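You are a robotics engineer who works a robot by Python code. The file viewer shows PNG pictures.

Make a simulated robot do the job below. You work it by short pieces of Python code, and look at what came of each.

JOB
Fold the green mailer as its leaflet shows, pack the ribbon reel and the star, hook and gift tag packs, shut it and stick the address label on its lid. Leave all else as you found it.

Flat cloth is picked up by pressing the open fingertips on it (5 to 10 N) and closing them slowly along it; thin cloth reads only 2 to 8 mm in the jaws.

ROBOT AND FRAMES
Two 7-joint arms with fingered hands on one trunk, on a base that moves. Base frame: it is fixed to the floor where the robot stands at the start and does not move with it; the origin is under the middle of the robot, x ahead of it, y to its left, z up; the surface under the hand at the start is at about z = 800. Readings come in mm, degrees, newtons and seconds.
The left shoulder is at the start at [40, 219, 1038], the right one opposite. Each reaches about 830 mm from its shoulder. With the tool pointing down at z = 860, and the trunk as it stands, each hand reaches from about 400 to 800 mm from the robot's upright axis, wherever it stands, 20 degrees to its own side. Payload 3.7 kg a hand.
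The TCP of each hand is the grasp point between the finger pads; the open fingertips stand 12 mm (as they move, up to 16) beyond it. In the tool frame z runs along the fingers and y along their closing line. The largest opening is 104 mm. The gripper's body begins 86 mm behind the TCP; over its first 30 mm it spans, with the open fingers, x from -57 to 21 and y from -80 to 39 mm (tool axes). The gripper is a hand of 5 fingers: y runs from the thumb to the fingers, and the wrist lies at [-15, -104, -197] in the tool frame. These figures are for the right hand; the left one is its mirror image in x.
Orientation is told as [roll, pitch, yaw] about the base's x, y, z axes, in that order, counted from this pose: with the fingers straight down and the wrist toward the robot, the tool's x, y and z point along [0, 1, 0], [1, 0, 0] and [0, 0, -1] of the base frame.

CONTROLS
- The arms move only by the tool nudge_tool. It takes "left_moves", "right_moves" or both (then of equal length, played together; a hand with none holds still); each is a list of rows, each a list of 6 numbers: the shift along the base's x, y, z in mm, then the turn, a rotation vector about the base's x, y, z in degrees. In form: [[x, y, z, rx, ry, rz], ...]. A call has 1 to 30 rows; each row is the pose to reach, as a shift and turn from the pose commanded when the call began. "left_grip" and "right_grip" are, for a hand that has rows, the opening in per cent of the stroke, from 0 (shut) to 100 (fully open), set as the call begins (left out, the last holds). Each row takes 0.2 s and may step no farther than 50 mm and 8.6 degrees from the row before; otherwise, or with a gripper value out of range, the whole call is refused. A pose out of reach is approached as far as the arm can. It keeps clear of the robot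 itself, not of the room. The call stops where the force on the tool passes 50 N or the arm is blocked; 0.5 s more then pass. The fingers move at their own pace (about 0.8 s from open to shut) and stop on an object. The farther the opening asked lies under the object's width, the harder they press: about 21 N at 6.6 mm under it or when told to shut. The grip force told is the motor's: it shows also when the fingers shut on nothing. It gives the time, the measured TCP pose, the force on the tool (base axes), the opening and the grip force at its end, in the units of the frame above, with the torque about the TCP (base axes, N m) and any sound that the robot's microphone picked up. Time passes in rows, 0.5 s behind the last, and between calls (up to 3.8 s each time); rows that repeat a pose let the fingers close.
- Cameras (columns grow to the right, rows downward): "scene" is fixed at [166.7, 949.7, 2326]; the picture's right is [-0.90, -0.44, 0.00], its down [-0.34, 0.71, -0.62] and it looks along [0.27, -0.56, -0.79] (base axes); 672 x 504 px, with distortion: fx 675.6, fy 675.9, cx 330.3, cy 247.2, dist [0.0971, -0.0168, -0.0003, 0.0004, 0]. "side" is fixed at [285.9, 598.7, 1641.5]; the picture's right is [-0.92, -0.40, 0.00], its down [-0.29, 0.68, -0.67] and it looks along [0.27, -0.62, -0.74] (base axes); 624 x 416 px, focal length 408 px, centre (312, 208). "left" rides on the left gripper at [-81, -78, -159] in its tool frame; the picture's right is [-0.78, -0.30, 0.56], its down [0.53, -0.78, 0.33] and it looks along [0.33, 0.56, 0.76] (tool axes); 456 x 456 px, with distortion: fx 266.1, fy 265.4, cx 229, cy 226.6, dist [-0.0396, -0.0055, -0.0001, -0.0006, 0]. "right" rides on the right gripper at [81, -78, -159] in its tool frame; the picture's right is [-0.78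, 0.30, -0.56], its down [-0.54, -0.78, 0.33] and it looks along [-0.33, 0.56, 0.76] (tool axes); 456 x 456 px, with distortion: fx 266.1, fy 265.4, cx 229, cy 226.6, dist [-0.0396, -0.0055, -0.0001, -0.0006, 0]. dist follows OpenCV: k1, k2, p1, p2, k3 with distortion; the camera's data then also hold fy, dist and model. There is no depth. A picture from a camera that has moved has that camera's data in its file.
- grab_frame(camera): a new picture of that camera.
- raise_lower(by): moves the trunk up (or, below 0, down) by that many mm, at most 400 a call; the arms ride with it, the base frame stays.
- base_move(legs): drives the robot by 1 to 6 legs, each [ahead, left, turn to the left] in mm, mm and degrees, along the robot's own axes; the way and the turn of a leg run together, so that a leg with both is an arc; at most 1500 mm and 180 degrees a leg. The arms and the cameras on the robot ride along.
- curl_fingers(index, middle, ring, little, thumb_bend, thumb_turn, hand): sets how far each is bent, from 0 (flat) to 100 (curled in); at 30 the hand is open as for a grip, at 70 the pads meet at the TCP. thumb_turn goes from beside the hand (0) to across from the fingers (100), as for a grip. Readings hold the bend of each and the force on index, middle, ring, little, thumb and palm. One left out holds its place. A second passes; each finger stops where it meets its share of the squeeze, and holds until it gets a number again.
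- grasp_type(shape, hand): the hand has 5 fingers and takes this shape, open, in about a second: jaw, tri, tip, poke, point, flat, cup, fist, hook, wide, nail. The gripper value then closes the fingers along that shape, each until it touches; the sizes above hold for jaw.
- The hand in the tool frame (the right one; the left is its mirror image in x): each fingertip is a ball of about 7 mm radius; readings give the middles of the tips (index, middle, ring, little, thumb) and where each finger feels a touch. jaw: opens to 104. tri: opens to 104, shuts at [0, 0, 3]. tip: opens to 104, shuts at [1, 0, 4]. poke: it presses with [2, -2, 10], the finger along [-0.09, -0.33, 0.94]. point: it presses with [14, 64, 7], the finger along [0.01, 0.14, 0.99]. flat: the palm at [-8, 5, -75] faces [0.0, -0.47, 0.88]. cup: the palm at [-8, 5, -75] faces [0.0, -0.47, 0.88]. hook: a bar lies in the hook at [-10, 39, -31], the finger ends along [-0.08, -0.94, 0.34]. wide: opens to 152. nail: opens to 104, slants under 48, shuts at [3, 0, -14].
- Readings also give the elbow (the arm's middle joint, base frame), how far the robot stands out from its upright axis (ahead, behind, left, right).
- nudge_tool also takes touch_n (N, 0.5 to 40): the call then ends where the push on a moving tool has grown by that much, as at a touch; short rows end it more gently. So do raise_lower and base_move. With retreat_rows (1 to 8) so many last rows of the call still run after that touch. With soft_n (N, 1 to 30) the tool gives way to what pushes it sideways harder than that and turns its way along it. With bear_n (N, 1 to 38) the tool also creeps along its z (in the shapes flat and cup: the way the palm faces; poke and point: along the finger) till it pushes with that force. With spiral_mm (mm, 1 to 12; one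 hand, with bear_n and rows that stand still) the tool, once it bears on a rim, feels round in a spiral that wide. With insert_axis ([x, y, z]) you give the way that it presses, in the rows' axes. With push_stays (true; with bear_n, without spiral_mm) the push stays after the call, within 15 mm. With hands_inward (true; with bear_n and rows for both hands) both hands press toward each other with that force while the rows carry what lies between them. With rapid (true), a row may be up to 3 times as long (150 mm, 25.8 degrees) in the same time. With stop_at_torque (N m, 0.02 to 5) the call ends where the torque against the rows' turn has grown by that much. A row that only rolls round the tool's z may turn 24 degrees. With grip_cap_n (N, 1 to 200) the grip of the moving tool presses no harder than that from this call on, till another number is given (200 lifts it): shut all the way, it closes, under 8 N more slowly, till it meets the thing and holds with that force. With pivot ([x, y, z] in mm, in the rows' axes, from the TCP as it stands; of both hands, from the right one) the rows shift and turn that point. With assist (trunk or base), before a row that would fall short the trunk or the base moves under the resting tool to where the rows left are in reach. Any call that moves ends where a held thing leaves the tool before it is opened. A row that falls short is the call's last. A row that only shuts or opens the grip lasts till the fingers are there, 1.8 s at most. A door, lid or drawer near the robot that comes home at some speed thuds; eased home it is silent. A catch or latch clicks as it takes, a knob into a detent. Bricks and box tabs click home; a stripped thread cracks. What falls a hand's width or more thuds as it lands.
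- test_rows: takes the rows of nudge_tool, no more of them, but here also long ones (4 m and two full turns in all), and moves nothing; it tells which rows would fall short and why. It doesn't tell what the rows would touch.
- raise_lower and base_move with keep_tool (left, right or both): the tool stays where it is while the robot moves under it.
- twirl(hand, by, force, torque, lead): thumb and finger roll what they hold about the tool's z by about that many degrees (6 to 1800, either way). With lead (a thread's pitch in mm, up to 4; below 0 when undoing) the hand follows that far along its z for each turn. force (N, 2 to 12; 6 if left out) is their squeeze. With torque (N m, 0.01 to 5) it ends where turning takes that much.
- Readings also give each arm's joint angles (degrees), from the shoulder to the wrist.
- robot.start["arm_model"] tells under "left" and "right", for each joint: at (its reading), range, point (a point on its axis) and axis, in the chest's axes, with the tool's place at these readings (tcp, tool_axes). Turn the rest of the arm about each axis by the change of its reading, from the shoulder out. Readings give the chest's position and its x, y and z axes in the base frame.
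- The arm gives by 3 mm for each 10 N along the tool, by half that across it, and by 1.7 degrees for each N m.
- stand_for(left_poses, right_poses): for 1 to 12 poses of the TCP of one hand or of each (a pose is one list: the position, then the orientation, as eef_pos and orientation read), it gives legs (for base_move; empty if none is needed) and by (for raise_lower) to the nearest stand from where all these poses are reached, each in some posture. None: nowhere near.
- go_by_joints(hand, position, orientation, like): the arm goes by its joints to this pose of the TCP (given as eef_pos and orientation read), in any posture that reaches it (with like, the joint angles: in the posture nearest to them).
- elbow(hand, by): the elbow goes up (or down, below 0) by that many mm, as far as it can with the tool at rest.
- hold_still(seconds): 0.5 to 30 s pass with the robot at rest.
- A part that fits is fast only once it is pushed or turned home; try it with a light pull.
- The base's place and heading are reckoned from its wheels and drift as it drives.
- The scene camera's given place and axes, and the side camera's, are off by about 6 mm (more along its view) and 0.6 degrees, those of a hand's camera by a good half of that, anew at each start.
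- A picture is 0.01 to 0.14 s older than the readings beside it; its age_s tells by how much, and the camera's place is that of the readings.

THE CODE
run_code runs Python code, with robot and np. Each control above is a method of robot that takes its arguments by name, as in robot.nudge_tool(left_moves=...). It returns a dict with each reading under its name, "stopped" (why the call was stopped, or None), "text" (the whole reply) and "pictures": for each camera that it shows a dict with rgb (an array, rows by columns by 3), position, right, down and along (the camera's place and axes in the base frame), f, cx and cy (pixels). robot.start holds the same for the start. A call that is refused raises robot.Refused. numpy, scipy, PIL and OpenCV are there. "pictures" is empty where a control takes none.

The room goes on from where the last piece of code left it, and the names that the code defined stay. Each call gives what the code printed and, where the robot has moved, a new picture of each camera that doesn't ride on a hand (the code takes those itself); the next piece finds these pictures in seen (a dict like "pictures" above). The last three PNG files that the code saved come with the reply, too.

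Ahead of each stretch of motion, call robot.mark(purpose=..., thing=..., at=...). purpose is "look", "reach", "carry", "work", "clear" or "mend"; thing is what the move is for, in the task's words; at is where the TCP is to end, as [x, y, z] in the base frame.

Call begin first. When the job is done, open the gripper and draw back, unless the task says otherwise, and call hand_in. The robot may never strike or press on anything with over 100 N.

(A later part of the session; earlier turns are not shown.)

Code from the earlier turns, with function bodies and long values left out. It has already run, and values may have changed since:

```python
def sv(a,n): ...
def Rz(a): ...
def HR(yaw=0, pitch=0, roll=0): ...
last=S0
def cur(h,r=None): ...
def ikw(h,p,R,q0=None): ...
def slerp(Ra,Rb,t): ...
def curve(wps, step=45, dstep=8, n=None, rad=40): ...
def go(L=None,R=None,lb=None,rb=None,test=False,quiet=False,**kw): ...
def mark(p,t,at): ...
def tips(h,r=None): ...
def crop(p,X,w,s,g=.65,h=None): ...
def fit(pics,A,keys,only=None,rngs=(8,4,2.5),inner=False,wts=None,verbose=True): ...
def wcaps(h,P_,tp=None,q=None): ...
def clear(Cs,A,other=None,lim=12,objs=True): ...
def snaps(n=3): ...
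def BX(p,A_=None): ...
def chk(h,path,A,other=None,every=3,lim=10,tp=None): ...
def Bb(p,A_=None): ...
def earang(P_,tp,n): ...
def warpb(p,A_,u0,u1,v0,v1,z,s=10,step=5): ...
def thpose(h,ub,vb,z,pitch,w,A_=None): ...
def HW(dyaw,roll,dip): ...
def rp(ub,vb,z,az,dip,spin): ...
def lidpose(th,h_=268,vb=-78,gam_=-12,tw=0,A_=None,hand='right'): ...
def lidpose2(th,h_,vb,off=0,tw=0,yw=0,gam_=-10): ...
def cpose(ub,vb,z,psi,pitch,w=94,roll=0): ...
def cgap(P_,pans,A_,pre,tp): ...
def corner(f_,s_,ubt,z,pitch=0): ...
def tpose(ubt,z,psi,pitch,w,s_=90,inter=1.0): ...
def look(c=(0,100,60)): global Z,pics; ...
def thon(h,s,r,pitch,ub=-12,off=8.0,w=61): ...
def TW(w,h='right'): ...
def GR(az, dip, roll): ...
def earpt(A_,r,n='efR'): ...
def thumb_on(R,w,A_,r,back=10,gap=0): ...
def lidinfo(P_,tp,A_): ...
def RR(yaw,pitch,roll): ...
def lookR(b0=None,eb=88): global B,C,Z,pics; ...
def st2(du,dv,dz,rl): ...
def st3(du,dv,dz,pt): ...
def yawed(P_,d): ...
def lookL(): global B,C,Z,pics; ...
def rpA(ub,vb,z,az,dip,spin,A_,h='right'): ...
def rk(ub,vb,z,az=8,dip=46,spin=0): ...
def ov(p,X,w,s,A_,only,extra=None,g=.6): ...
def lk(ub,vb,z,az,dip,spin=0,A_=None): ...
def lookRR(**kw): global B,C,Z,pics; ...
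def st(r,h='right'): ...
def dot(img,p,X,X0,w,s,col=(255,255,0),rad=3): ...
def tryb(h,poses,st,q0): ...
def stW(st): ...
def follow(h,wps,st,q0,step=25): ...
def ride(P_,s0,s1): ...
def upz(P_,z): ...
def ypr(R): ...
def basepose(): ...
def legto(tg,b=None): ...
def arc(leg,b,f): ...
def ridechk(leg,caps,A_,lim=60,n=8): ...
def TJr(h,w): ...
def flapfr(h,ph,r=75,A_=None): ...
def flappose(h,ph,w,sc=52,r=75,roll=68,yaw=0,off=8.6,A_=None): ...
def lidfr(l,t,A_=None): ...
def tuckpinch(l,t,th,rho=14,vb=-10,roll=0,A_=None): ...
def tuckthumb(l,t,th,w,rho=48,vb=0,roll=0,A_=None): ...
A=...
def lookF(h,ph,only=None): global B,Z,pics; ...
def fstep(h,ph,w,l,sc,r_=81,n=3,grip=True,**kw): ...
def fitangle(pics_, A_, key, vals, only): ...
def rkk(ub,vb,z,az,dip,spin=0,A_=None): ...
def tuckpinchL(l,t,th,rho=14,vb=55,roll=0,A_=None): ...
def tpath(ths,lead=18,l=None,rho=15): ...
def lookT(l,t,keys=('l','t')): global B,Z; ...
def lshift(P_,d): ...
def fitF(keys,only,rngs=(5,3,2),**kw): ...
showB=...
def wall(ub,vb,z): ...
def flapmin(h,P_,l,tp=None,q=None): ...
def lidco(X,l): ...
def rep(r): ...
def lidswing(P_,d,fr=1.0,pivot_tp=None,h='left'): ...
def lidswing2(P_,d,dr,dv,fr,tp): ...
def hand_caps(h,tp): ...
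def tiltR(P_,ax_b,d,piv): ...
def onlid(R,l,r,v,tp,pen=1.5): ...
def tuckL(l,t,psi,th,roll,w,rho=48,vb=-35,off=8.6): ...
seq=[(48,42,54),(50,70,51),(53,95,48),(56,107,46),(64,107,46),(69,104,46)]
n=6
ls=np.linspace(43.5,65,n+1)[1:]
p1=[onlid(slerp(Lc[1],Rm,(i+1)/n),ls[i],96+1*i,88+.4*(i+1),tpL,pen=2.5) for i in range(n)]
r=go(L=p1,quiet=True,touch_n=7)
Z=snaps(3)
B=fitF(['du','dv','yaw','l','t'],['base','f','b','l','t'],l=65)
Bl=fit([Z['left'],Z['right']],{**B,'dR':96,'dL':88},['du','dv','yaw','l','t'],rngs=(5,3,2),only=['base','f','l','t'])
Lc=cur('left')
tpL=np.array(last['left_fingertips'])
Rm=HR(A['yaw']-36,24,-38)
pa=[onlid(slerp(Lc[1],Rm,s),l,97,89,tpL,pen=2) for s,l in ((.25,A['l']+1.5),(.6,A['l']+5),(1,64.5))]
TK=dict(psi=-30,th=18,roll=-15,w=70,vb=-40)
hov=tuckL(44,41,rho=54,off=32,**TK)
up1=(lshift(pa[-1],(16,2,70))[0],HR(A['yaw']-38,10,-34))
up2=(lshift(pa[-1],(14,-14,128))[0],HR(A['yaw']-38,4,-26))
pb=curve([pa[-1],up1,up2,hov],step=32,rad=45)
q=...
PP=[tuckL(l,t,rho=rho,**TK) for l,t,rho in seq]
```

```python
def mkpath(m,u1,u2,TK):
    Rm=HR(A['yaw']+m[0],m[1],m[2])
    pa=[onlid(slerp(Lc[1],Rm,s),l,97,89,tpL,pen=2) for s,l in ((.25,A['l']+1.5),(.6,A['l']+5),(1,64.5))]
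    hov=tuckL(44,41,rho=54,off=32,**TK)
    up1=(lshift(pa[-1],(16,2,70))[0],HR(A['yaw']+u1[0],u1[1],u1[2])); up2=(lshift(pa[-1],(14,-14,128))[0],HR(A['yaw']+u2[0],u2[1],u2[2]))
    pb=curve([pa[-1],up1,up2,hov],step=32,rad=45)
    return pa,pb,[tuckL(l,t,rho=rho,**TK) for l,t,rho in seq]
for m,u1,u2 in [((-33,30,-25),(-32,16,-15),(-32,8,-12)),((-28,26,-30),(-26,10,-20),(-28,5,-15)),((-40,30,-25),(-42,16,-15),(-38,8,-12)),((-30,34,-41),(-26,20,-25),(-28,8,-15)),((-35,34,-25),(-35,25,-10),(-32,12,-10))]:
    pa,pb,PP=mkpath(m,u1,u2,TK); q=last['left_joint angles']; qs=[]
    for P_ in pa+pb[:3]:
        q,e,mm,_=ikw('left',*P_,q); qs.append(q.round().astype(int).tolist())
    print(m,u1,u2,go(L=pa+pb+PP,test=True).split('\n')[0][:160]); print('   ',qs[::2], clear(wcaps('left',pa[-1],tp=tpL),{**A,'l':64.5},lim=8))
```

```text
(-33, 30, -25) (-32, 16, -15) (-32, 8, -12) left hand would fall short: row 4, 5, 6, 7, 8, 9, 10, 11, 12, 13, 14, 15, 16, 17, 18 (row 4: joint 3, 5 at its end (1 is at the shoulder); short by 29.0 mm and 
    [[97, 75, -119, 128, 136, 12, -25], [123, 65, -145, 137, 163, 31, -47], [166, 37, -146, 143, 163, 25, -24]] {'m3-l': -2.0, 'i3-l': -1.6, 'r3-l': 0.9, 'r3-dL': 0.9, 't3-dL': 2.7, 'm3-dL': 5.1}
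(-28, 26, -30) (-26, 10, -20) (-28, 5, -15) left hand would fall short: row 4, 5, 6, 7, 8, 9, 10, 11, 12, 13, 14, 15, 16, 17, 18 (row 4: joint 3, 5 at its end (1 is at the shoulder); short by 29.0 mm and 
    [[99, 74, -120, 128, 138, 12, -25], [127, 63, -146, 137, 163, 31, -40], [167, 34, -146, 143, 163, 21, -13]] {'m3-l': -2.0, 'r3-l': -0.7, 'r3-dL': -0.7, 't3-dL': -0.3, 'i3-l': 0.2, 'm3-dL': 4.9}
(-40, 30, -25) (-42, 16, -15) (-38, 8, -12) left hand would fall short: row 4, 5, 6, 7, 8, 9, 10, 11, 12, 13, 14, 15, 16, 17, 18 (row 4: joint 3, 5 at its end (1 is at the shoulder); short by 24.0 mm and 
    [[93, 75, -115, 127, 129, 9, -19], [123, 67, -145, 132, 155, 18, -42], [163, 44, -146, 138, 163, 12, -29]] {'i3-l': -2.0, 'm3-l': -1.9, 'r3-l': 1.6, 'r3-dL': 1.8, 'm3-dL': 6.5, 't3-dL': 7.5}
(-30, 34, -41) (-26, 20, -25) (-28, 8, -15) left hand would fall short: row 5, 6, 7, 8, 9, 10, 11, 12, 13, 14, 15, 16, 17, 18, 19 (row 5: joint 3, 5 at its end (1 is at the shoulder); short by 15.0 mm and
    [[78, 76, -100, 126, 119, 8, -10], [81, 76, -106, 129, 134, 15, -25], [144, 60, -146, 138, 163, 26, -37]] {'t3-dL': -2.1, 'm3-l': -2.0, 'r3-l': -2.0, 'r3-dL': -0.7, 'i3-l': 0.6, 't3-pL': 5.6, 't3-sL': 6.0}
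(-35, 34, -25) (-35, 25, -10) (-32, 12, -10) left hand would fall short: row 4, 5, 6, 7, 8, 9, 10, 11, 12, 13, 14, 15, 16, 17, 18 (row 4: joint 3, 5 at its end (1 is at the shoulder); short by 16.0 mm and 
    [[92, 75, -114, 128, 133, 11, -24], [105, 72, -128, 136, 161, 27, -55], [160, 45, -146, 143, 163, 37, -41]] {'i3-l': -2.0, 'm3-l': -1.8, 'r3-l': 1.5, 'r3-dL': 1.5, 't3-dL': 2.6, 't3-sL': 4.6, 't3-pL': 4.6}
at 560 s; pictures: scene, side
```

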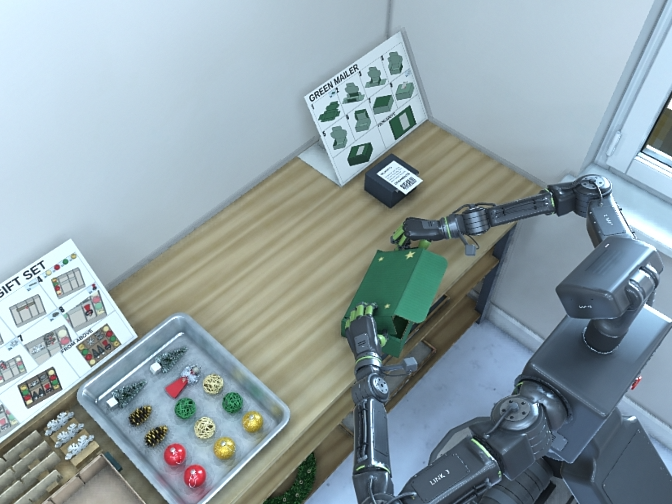

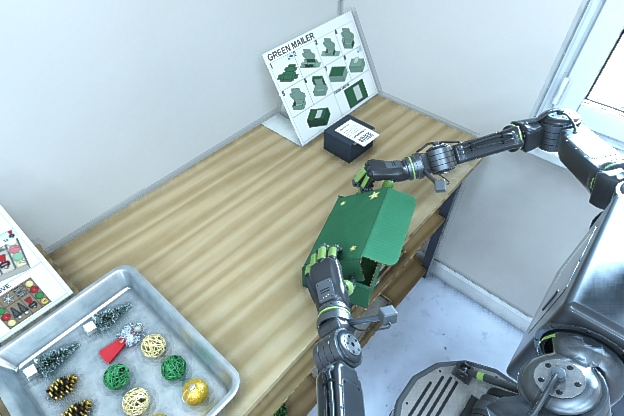

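```python
for m,u1,u2 in [((-38,26,-46),(-42,8,-48),(-42,0,-42)),((-38,28,-44),(-45,12,-45),(-45,4,-38)),((-42,28,-42),(-50,12,-42),(-48,4,-32))]:
    pa,pb,PP=mkpath(m,u1,u2,TK); q=last['left_joint angles']; qs=[]
    for P_ in pa+pb:
        q,e,mm,_=ikw('left',*P_,q); qs.append(q.round().astype(int).tolist())
    print(m,u1,u2,go(L=pa+pb+PP,test=True).split('\n')[0][:160]); print('   ',qs[::2], clear(wcaps('left',pa[-1],tp=tpL),{**A,'l':64.5},lim=8))
    print('   ',lidco(tpL@pa[-1][1].T+pa[-1][0],64.5).round().tolist(),[clear(wcaps('left',P_,tp=TJr('left',60)),{**A,'l':40},lim=8) for P_ in pb[1:]])
```

```text
(-38, 26, -46) (-42, 8, -48) (-42, 0, -42) every row is in reach
    [[44, 74, -59, 124, 94, -6, 13], [17, 58, -20, 120, 97, -33, 8], [37, 52, -20, 113, 96, -61, 27], [66, 54, -41, 109, 98, -68, 41], [86, 49, -62, 116, 82, -64, 60], [97, 36, -75, 119, 61, -70, 79]] {'r3-l': -2.0, 'm3-l': -0.7, 'r3-dL': 2.2, 'i3-l': 3.8, 'l3-l': 4.4, 'l3-dL': 4.4, 't3-dL': 6.2}
    [[97.0, 89.0, 12.0], [82.0, 93.0, 7.0], [67.0, 102.0, 6.0], [54.0, 115.0, 12.0], [118.0, 126.0, -35.0]] [{}, {}, {}, {}, {}, {}, {}, {}]
(-38, 28, -44) (-45, 12, -45) (-45, 4, -38) every row is in reach
    [[52, 75, -69, 124, 91, -3, 17], [19, 63, -26, 121, 97, -27, 7], [37, 52, -20, 114, 96, -60, 22], [66, 54, -41, 110, 97, -68, 36], [86, 49, -62, 116, 80, -63, 57], [97, 36, -75, 119, 61, -70, 78]] {'r3-l': -2.0, 'm3-l': -1.4, 'r3-dL': 1.9, 'i3-l': 2.5, 'l3-l': 5.1, 'l3-dL': 5.1, 't3-dL': 5.6}
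    [[97.0, 89.0, 11.0], [82.0, 93.0, 7.0], [67.0, 102.0, 6.0], [55.0, 115.0, 12.0], [117.0, 125.0, -37.0]] [{}, {}, {}, {}, {}, {}, {}, {}]
(-42, 28, -42) (-50, 12, -42) (-48, 4, -32) every row is in reach
    [[40, 73, -54, 124, 96, -8, 9], [16, 55, -17, 119, 96, -38, 3], [40, 51, -21, 111, 98, -64, 17], [72, 54, -46, 109, 98, -69, 33], [89, 48, -65, 116, 80, -64, 55], [98, 36, -76, 119, 61, -70, 78]] {'m3-l': -2.0, 'r3-l': -1.9, 'i3-l': 1.3, 'r3-dL': 2.7, 'l3-l': 5.4, 'l3-dL': 5.4}
    [[97.0, 89.0, 10.0], [81.0, 93.0, 6.0], [66.0, 101.0, 6.0], [54.0, 114.0, 13.0], [114.0, 128.0, -37.0]] [{'i3-l': 6.6}, {}, {}, {}, {}, {}, {}, {}]
at 560 s; pictures: scene, side
```

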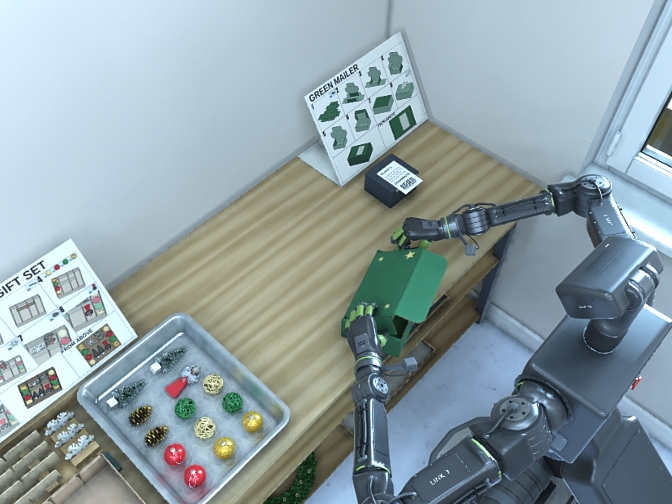

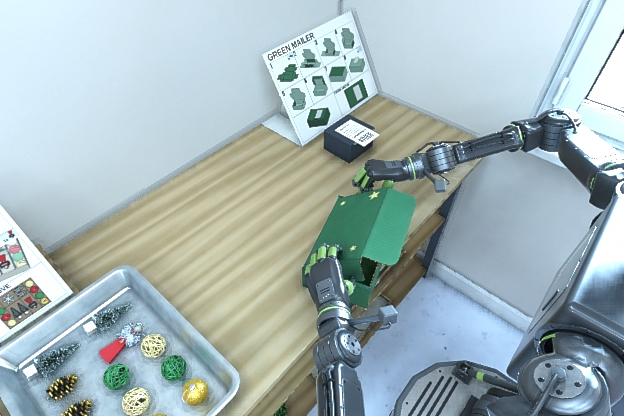

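```python
pa,pb,PP=mkpath((-42,28,-42),(-50,12,-42),(-48,4,-32),TK)
chk('left',pa+pb,None,every=2,lim=25)
Rc_=cur('right')
path=pa+pb[:4]
Rp=[(Rc_[0]+[0,0,-5.5],Rc_[1])]*len(path)
mark('reach','green mailer: the tuck flap',pb[-1][0])
r=go(L=path,R=Rp,quiet=True)
rep(r); print(r['left_joint angles'])
Z=snaps(3)
B=fitF(['du','dv','yaw','l','t'],['base','f','b','l','t'],l=45,rngs=(12,6,3,2))
showB({**B,'dR':96,'dL':88})
```

```text
l 0 [-194.   30.  120.] e0 m20 [40, 73, -54, 124, 96, -8, 9] {}
l 2 [-198.   31.  115.] e0 m25 [16, 55, -17, 119, 96, -38, 3] {}
l 4 [-186.   35.  177.] e0 m33 [40, 51, -21, 111, 98, -64, 17] {}
l 6 [-180.   17.  234.] e0 m35 [72, 54, -46, 109, 98, -69, 33] {}
l 8 [-172.  -43.  244.] e0 m28 [89, 48, -65, 116, 80, -64, 55] {}
l 10 [-164. -105.  244.] e0 m25 [98, 36, -76, 119, 61, -70, 78] {}
l 11 [-160. -136.  245.] e0 m26 [102, 28, -81, 118, 54, -75, 87] {}
562.2 None L [ -5.8  91.7 232.2] [0.1, 0.0, 0.0, 0.0, 0.0, 0.1] [0.5 0.3 1. ] | anchor [  31.4 -116.8   85.1] [-1.1 -0.7  9.4] 9.6
[87.9, 59.8, -68.1, 109.5, 106.0, -57.5, 30.3]
fit {'du': (-141.2, 0.5), 'dv': (-64.5, 0.8), 'yaw': (20.9, 0.2), 'l': (44.9, 0.5), 't': (43.4, 4.3)} n [49, 24] med 0.3
at 562 s; pictures: scene, side, a.png, b.png
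```

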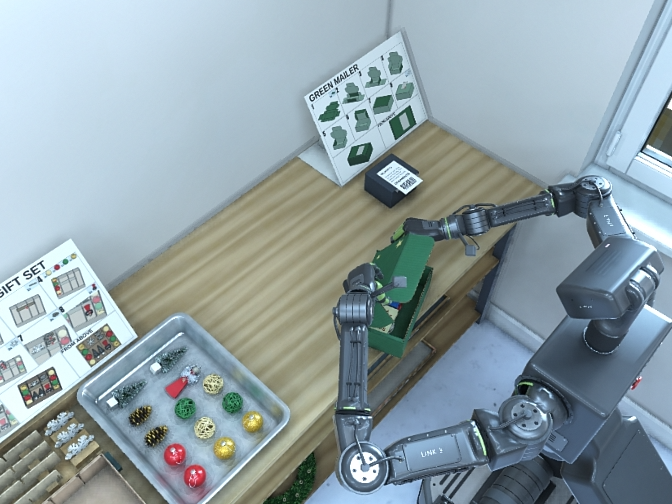

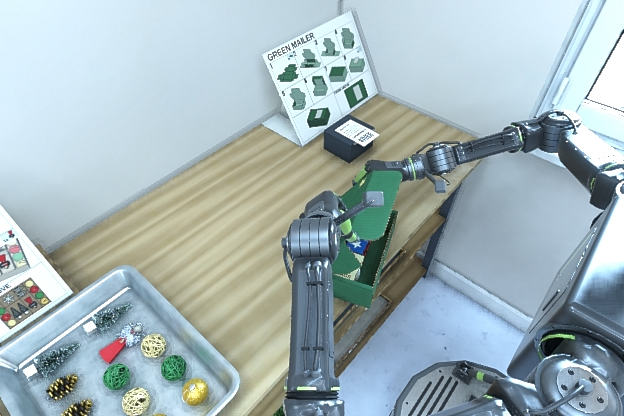

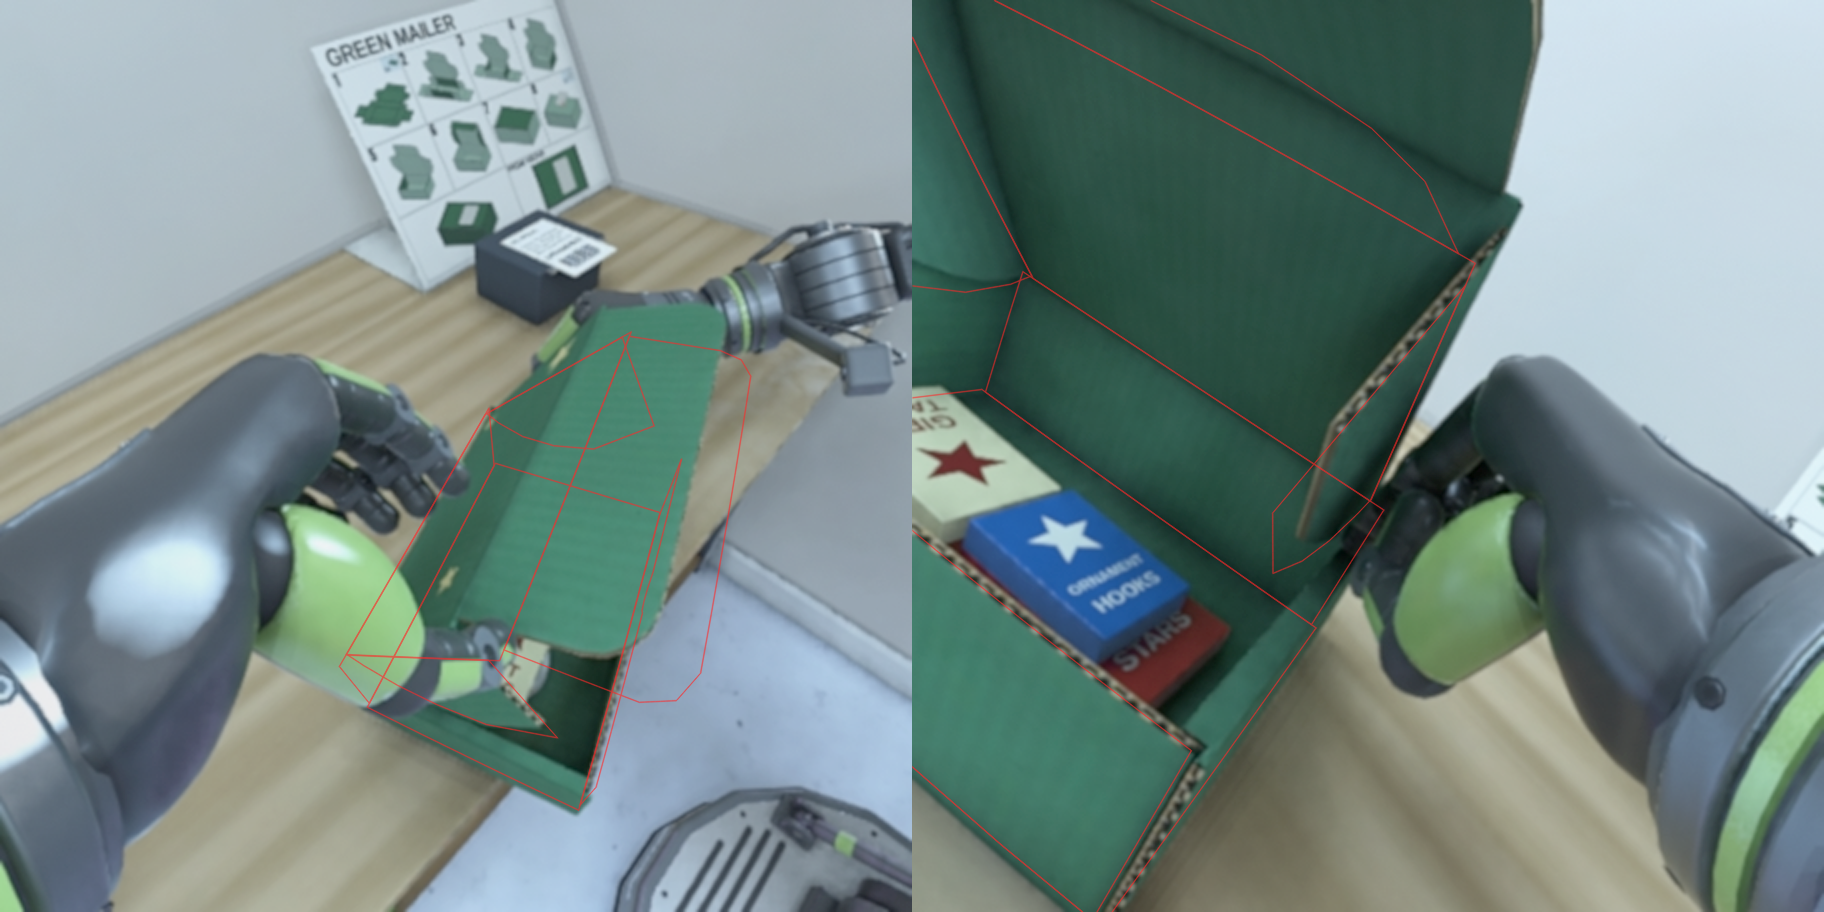

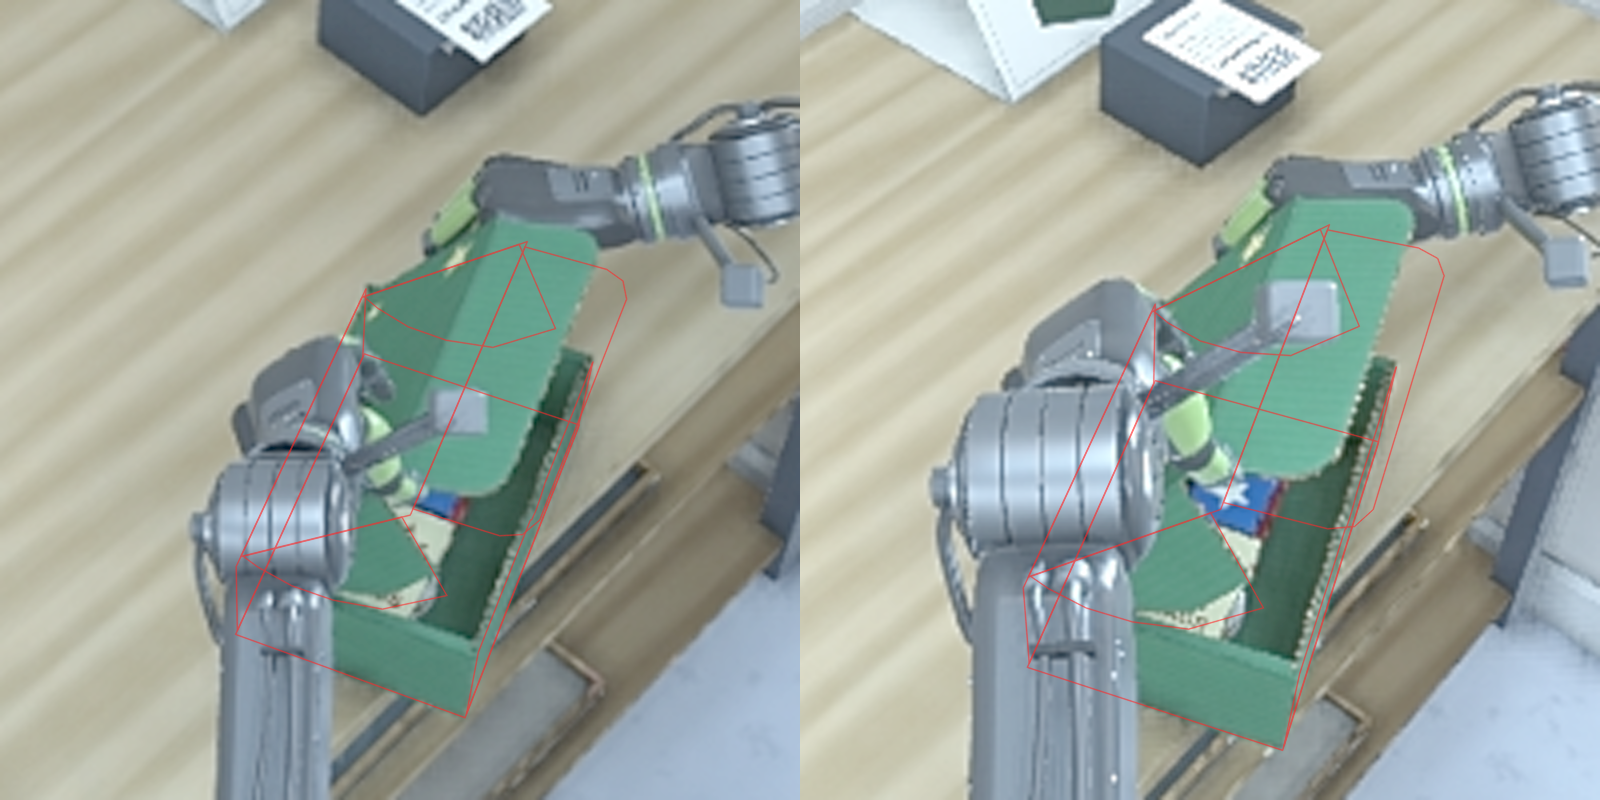

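```python
Z=snaps(6)
B=fitF(['du','dv','yaw','l','t'],['base','f','b','l','t'],l=33,yaw=20.9,rngs=(6,3,2))
Bl=fit([Z['left'],Z['right']],{**B,'dR':92,'dL':87},['du','dv','yaw','l','t','dL','dR'],rngs=(5,3,2),only=['base','f','l','t','dL','dR'])
showB({**Bl})
X=BX([40,113,85])
sv(np.hstack([crop(Z['left'],BX([0,113,95]),135,6,g=.55),crop(Z['right'],X,101.25,8,g=.45)]),'c.png')
print([Bb(t).round().tolist() for t in tips('left')])
```

```text
fit {'du': (-141.5, 0.4), 'dv': (-63.9, 0.7), 'yaw': (20.8, 0.2), 'l': (34.5, 0.8), 't': (44.4, 5.9)} n [54, 30] med 0.23
fit {'du': (-145.4, 0.5), 'dv': (-68.7, 0.3), 'yaw': (20.7, 0.2), 'l': (35.6, 0.7), 't': (40.8, 7.0), 'dL': (87.5, 1.2), 'dR': (88.8, 6.5)} n [46, 23] med 0.25
[[9.0, 64.0, 235.0], [21.0, 73.0, 226.0], [33.0, 85.0, 221.0], [49.0, 94.0, 224.0], [-28.0, 114.0, 226.0]]
at 562 s; pictures: a.png, b.png, c.png
```

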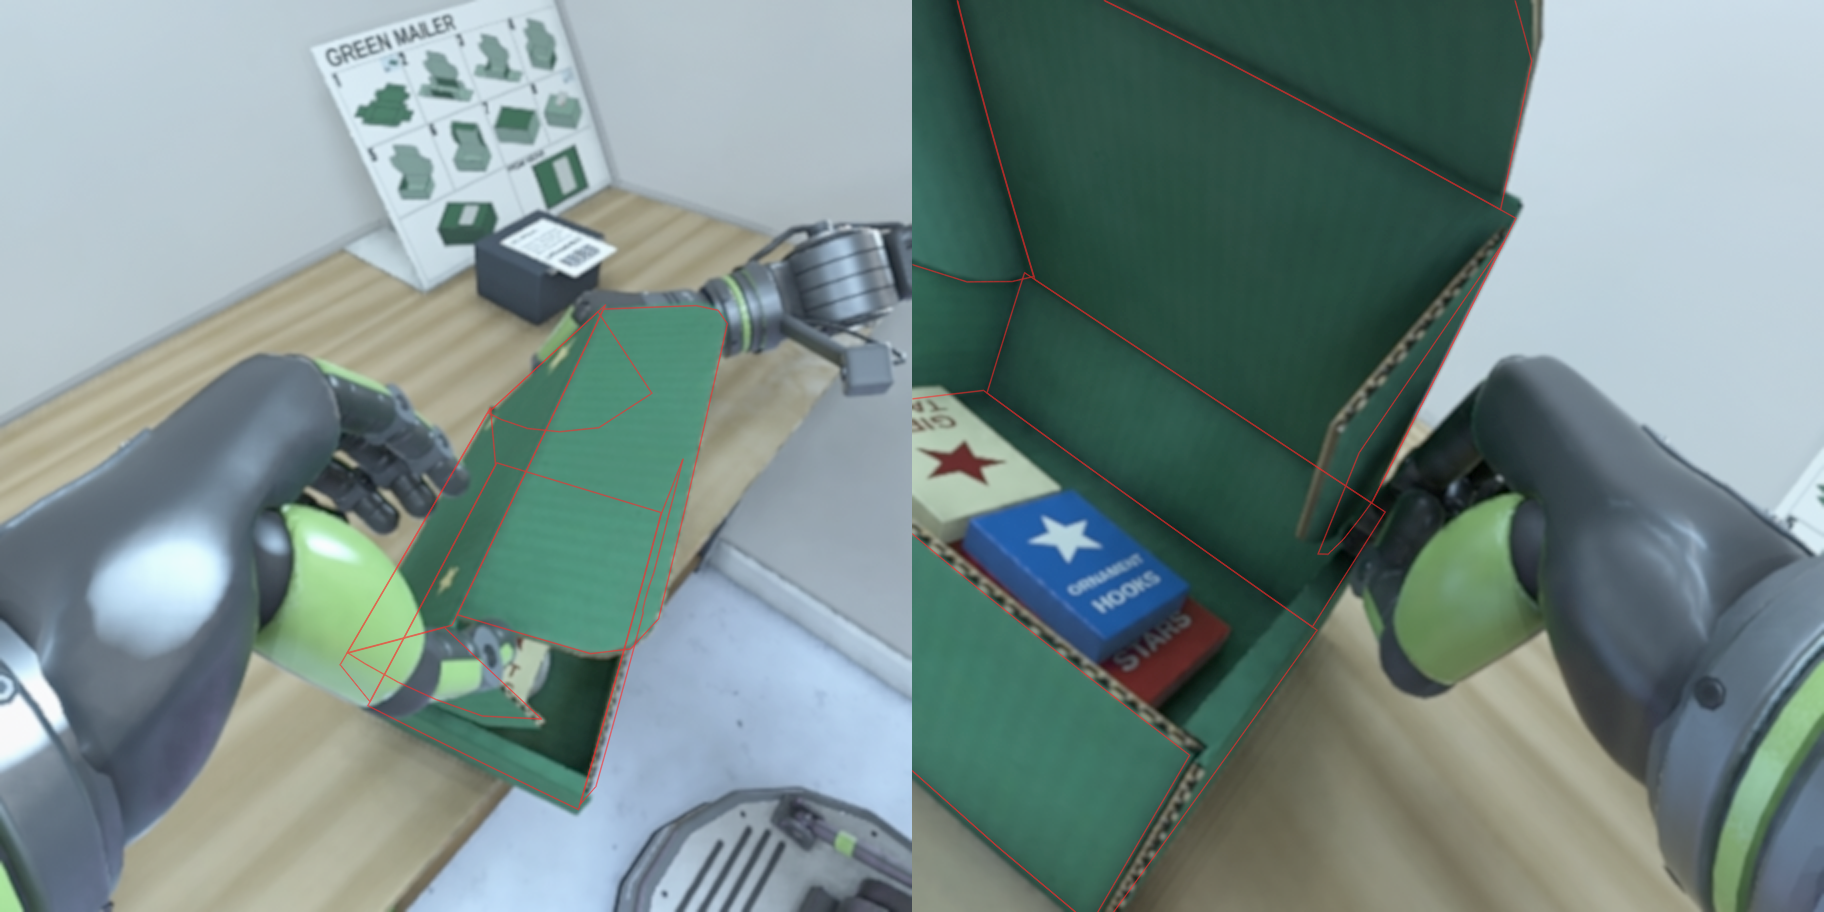

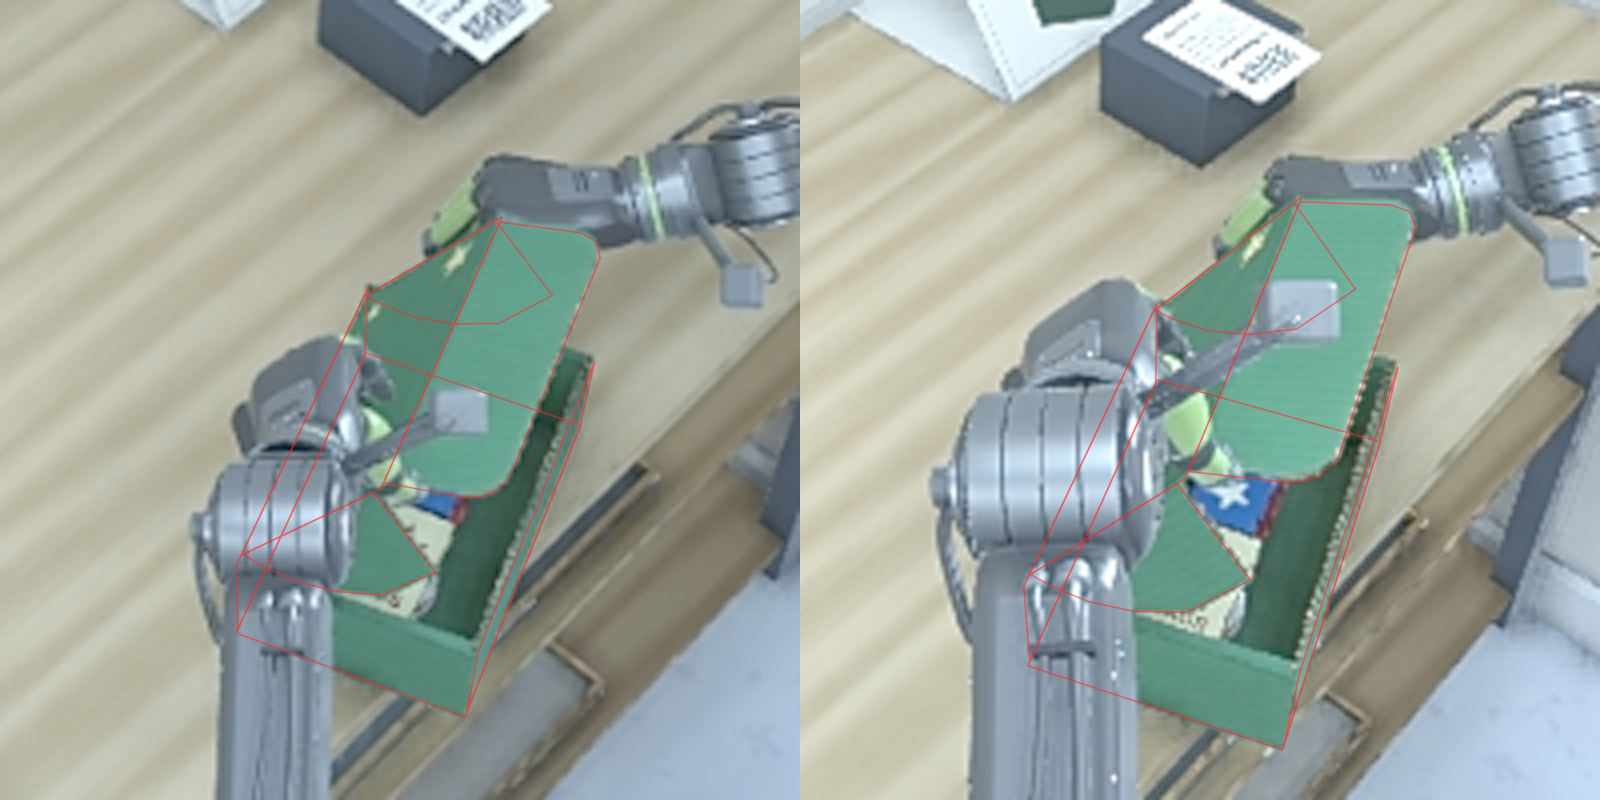

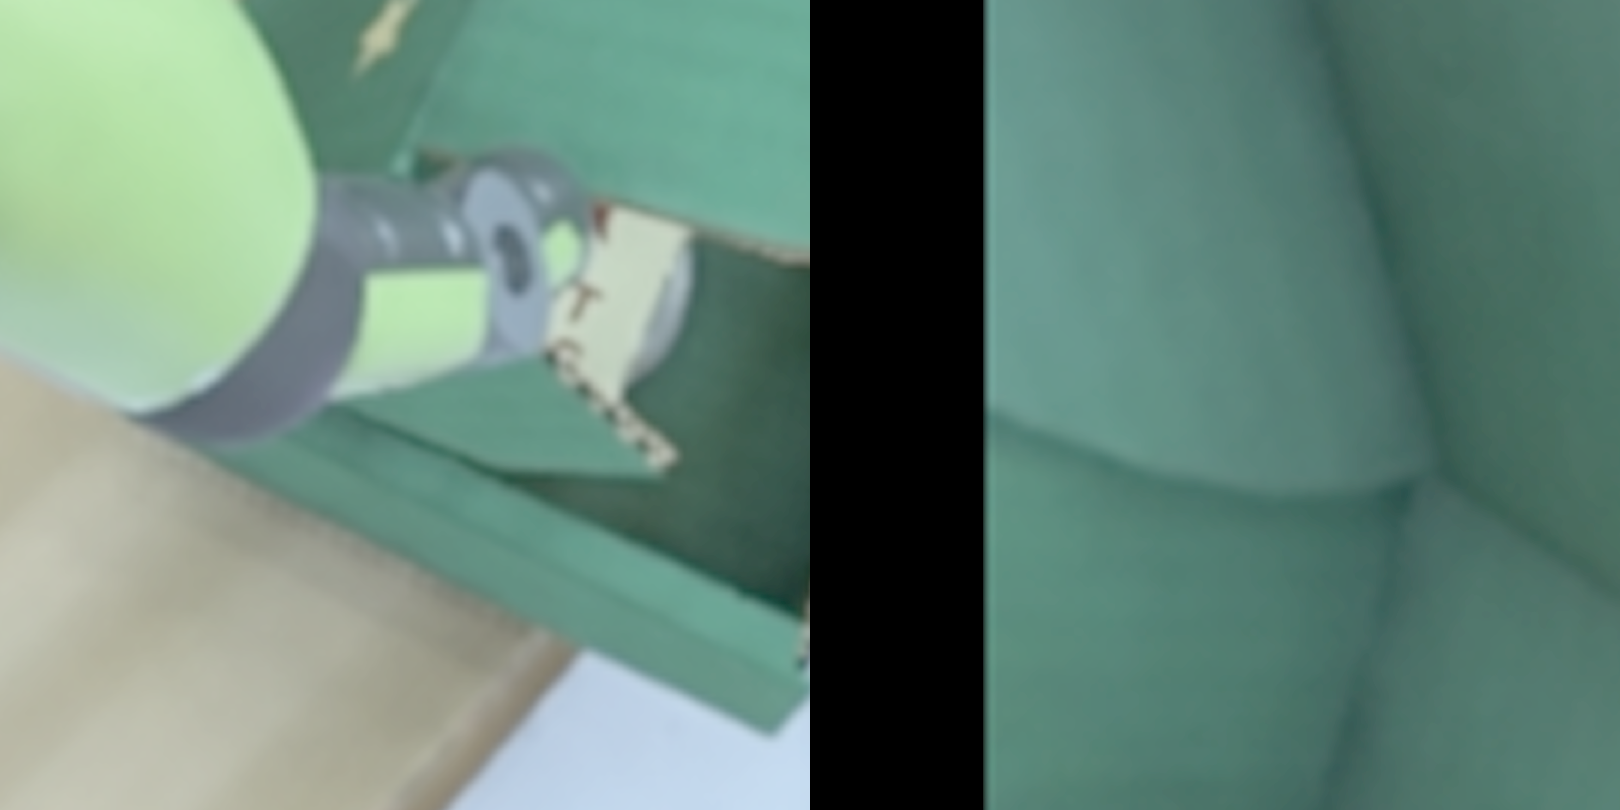

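```python
A.update(du=-145.4,dv=-68.0,yaw=20.8,l=34.7,t=41,dL=87.5,dR=94)
TK=dict(psi=-32,th=18,roll=-17,w=70,vb=-42)
Lc=cur('left'); Rc_=cur('right')
hov=tuckL(34.7,41,rho=55,off=20,**TK)
mid=(lshift(Lc,(-4,-25,26))[0],slerp(Lc[1],hov[1],.2))
pb=curve([Lc,mid,(hov[0]+[0,0,6],hov[1])],step=34,rad=30)
seq=[(34.7,41,55,10),(40,43,55,8.6),(46,48,54.5,8.6),(50.5,56,53.5,8.6),(53,68,52,8.6),(54.5,80,50.5,8.6),(55.5,91,49,8.6)]
PP=[tuckL(l,t,rho=rho,off=o,**TK) for l,t,rho,o in seq]
RC=wcaps('right',cur('right'),q=last['right_joint angles'])
q=last['left_joint angles']
for i,P_ in enumerate(pb+PP):
    q,e,m,_=ikw('left',*P_,q); j=i-len(pb); Ai=A if j<0 else {**A,'l':seq[j][0],'t':seq[j][1]}
    print(Bb(P_[0]).round(),'m%.0f'%m,clear(wcaps('left',P_,tp=TJr('left',70),q=q),Ai,RC,lim=14))
Rp=[(Rc_[0]+[0,0,-4.5],Rc_[1])]*len(pb)
print(go(L=pb+PP,test=True)[:200])
```

```text
[ -7.  67. 253.] m32 {}
[ -9.  35. 259.] m30 {}
[-12.   3. 260.] m29 {}
[-14. -30. 261.] m29 {}
[-16. -62. 262.] m31 {}
[-19. -62. 246.] m30 {'t3-t': 1.6}
[-33. -62. 230.] m26 {'t3-t': 0.2}
[-47. -62. 209.] m23 {'t3-t': 0.2}
[-54. -62. 189.] m21 {'t3-t': 0.2}
[-54. -62. 171.] m21 {'t3-t': 0.2, 'i3-l': 8.2, 'i3-t': 9.5, 'm3-l': 10.5}
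[-50. -62. 158.] m21 {'t3-t': 0.2, 'i3-l': 4.1, 'm3-l': 6.1, 'r3-l': 11.3, 'i3-t': 14.0}
[-44. -62. 149.] m22 {'t3-t': 0.2, 'i3-l': 2.5, 'm3-l': 4.4, 'r3-l': 9.5}
every row is in reach
left fingertips at the last pose, as now bent (base frame): [[417.0, -73.0, 958.0], [426.0, -60.0, 953.0], [435.0, -46.0, 952.0], [444.0, -30.0, 960.0], [368.0, -39.0, 938.0]]
at 562 s; pictures: scene, side
```

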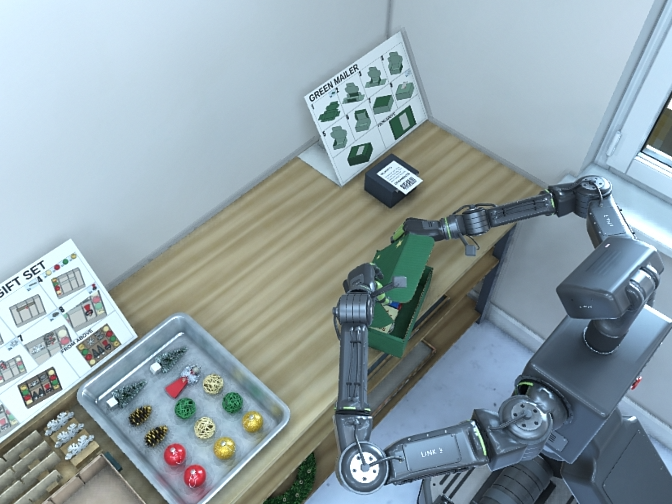

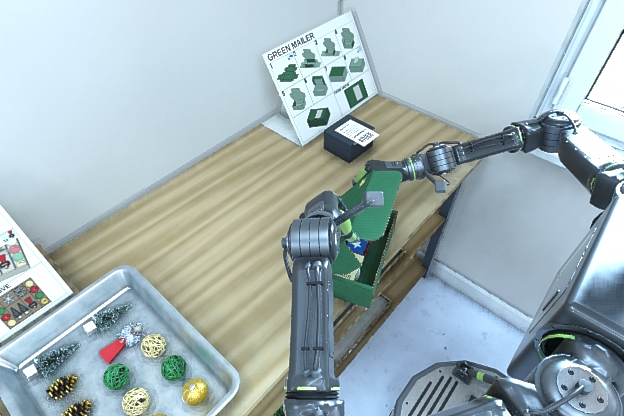

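```python
seq=[(34.7,41,55,10,16),(37,46,55,8.6,17),(44,51,54.5,8.6,18),(49.5,58,53.5,8.6,20),(53,69,52,8.6,22),(54.5,80,50.5,8.6,24),(55.5,91,49.5,8.6,25)]
PP=[tuckL(l,t,rho=rho,off=o,**{**TK,'th':th}) for l,t,rho,o,th in seq]
hov=tuckL(34.7,41,rho=55,off=20,**{**TK,'th':15})
pb=curve([Lc,mid,hov],step=34,rad=30)
path=pb+PP
Rp=[(Rc_[0]+[0,0,-4.5],Rc_[1])]*len(path)
tt=go(L=path,R=Rp,test=True); print(tt[:100],clear(wcaps('left',PP[-1],tp=TJr('left',70)),{**A,'l':55.5,'t':91},RC,lim=20))
if tt.startswith('every row'):
    mark('work','green mailer: fold the tuck flap and guide it inside the front wall',PP[-1][0])
    r=go(L=path,R=Rp,quiet=True,left_grip=67.3)
    rep(r); print(r['left_joint angles'],r['left_gripper_width'],r['left_touch'])
    Z=snaps(3)
    B=fit([Z['left'],Z['right']],{**A,'l':55.5,'t':91},['du','dv','yaw','l','t'],rngs=(8,5,3,2),only=['base','f','l','t'])
    showB({**B,'dR':96})
```

```text
every row is in reach
left fingertips at the last pose, as now bent (base frame): [[414.0, -72.0, 96 {'t3-t': 0.2, 'i3-l': 7.9, 'm3-l': 10.2, 'r3-l': 15.3, 't2-t': 16.8, 'i3-t': 18.0, 'i3-dR': 19.2}
565.0 None L [-49.1 -61.9 155.5] [0.0, 0.0, 0.1, 0.0, 3.9, 0.0] [-3.2 -1.2  1.7] | anchor [  30.  -117.    85.2] [-0.7 -0.4 14.6] 14.3
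[89.2, 30.6, -89.8, 126.5, 27.7, -70.9, 97.4] 72.5 [None, None, None, None, [3.5, -49.9, 10.8]]
fit {'du': (-145.7, 0.6), 'dv': (-66.5, 0.4), 'yaw': (18.6, 0.9), 'l': (53.9, 0.3), 't': (71.8, 6.5)} n [11, 8] med 0.12
at 565 s; pictures: scene, side, a.png, b.png
```

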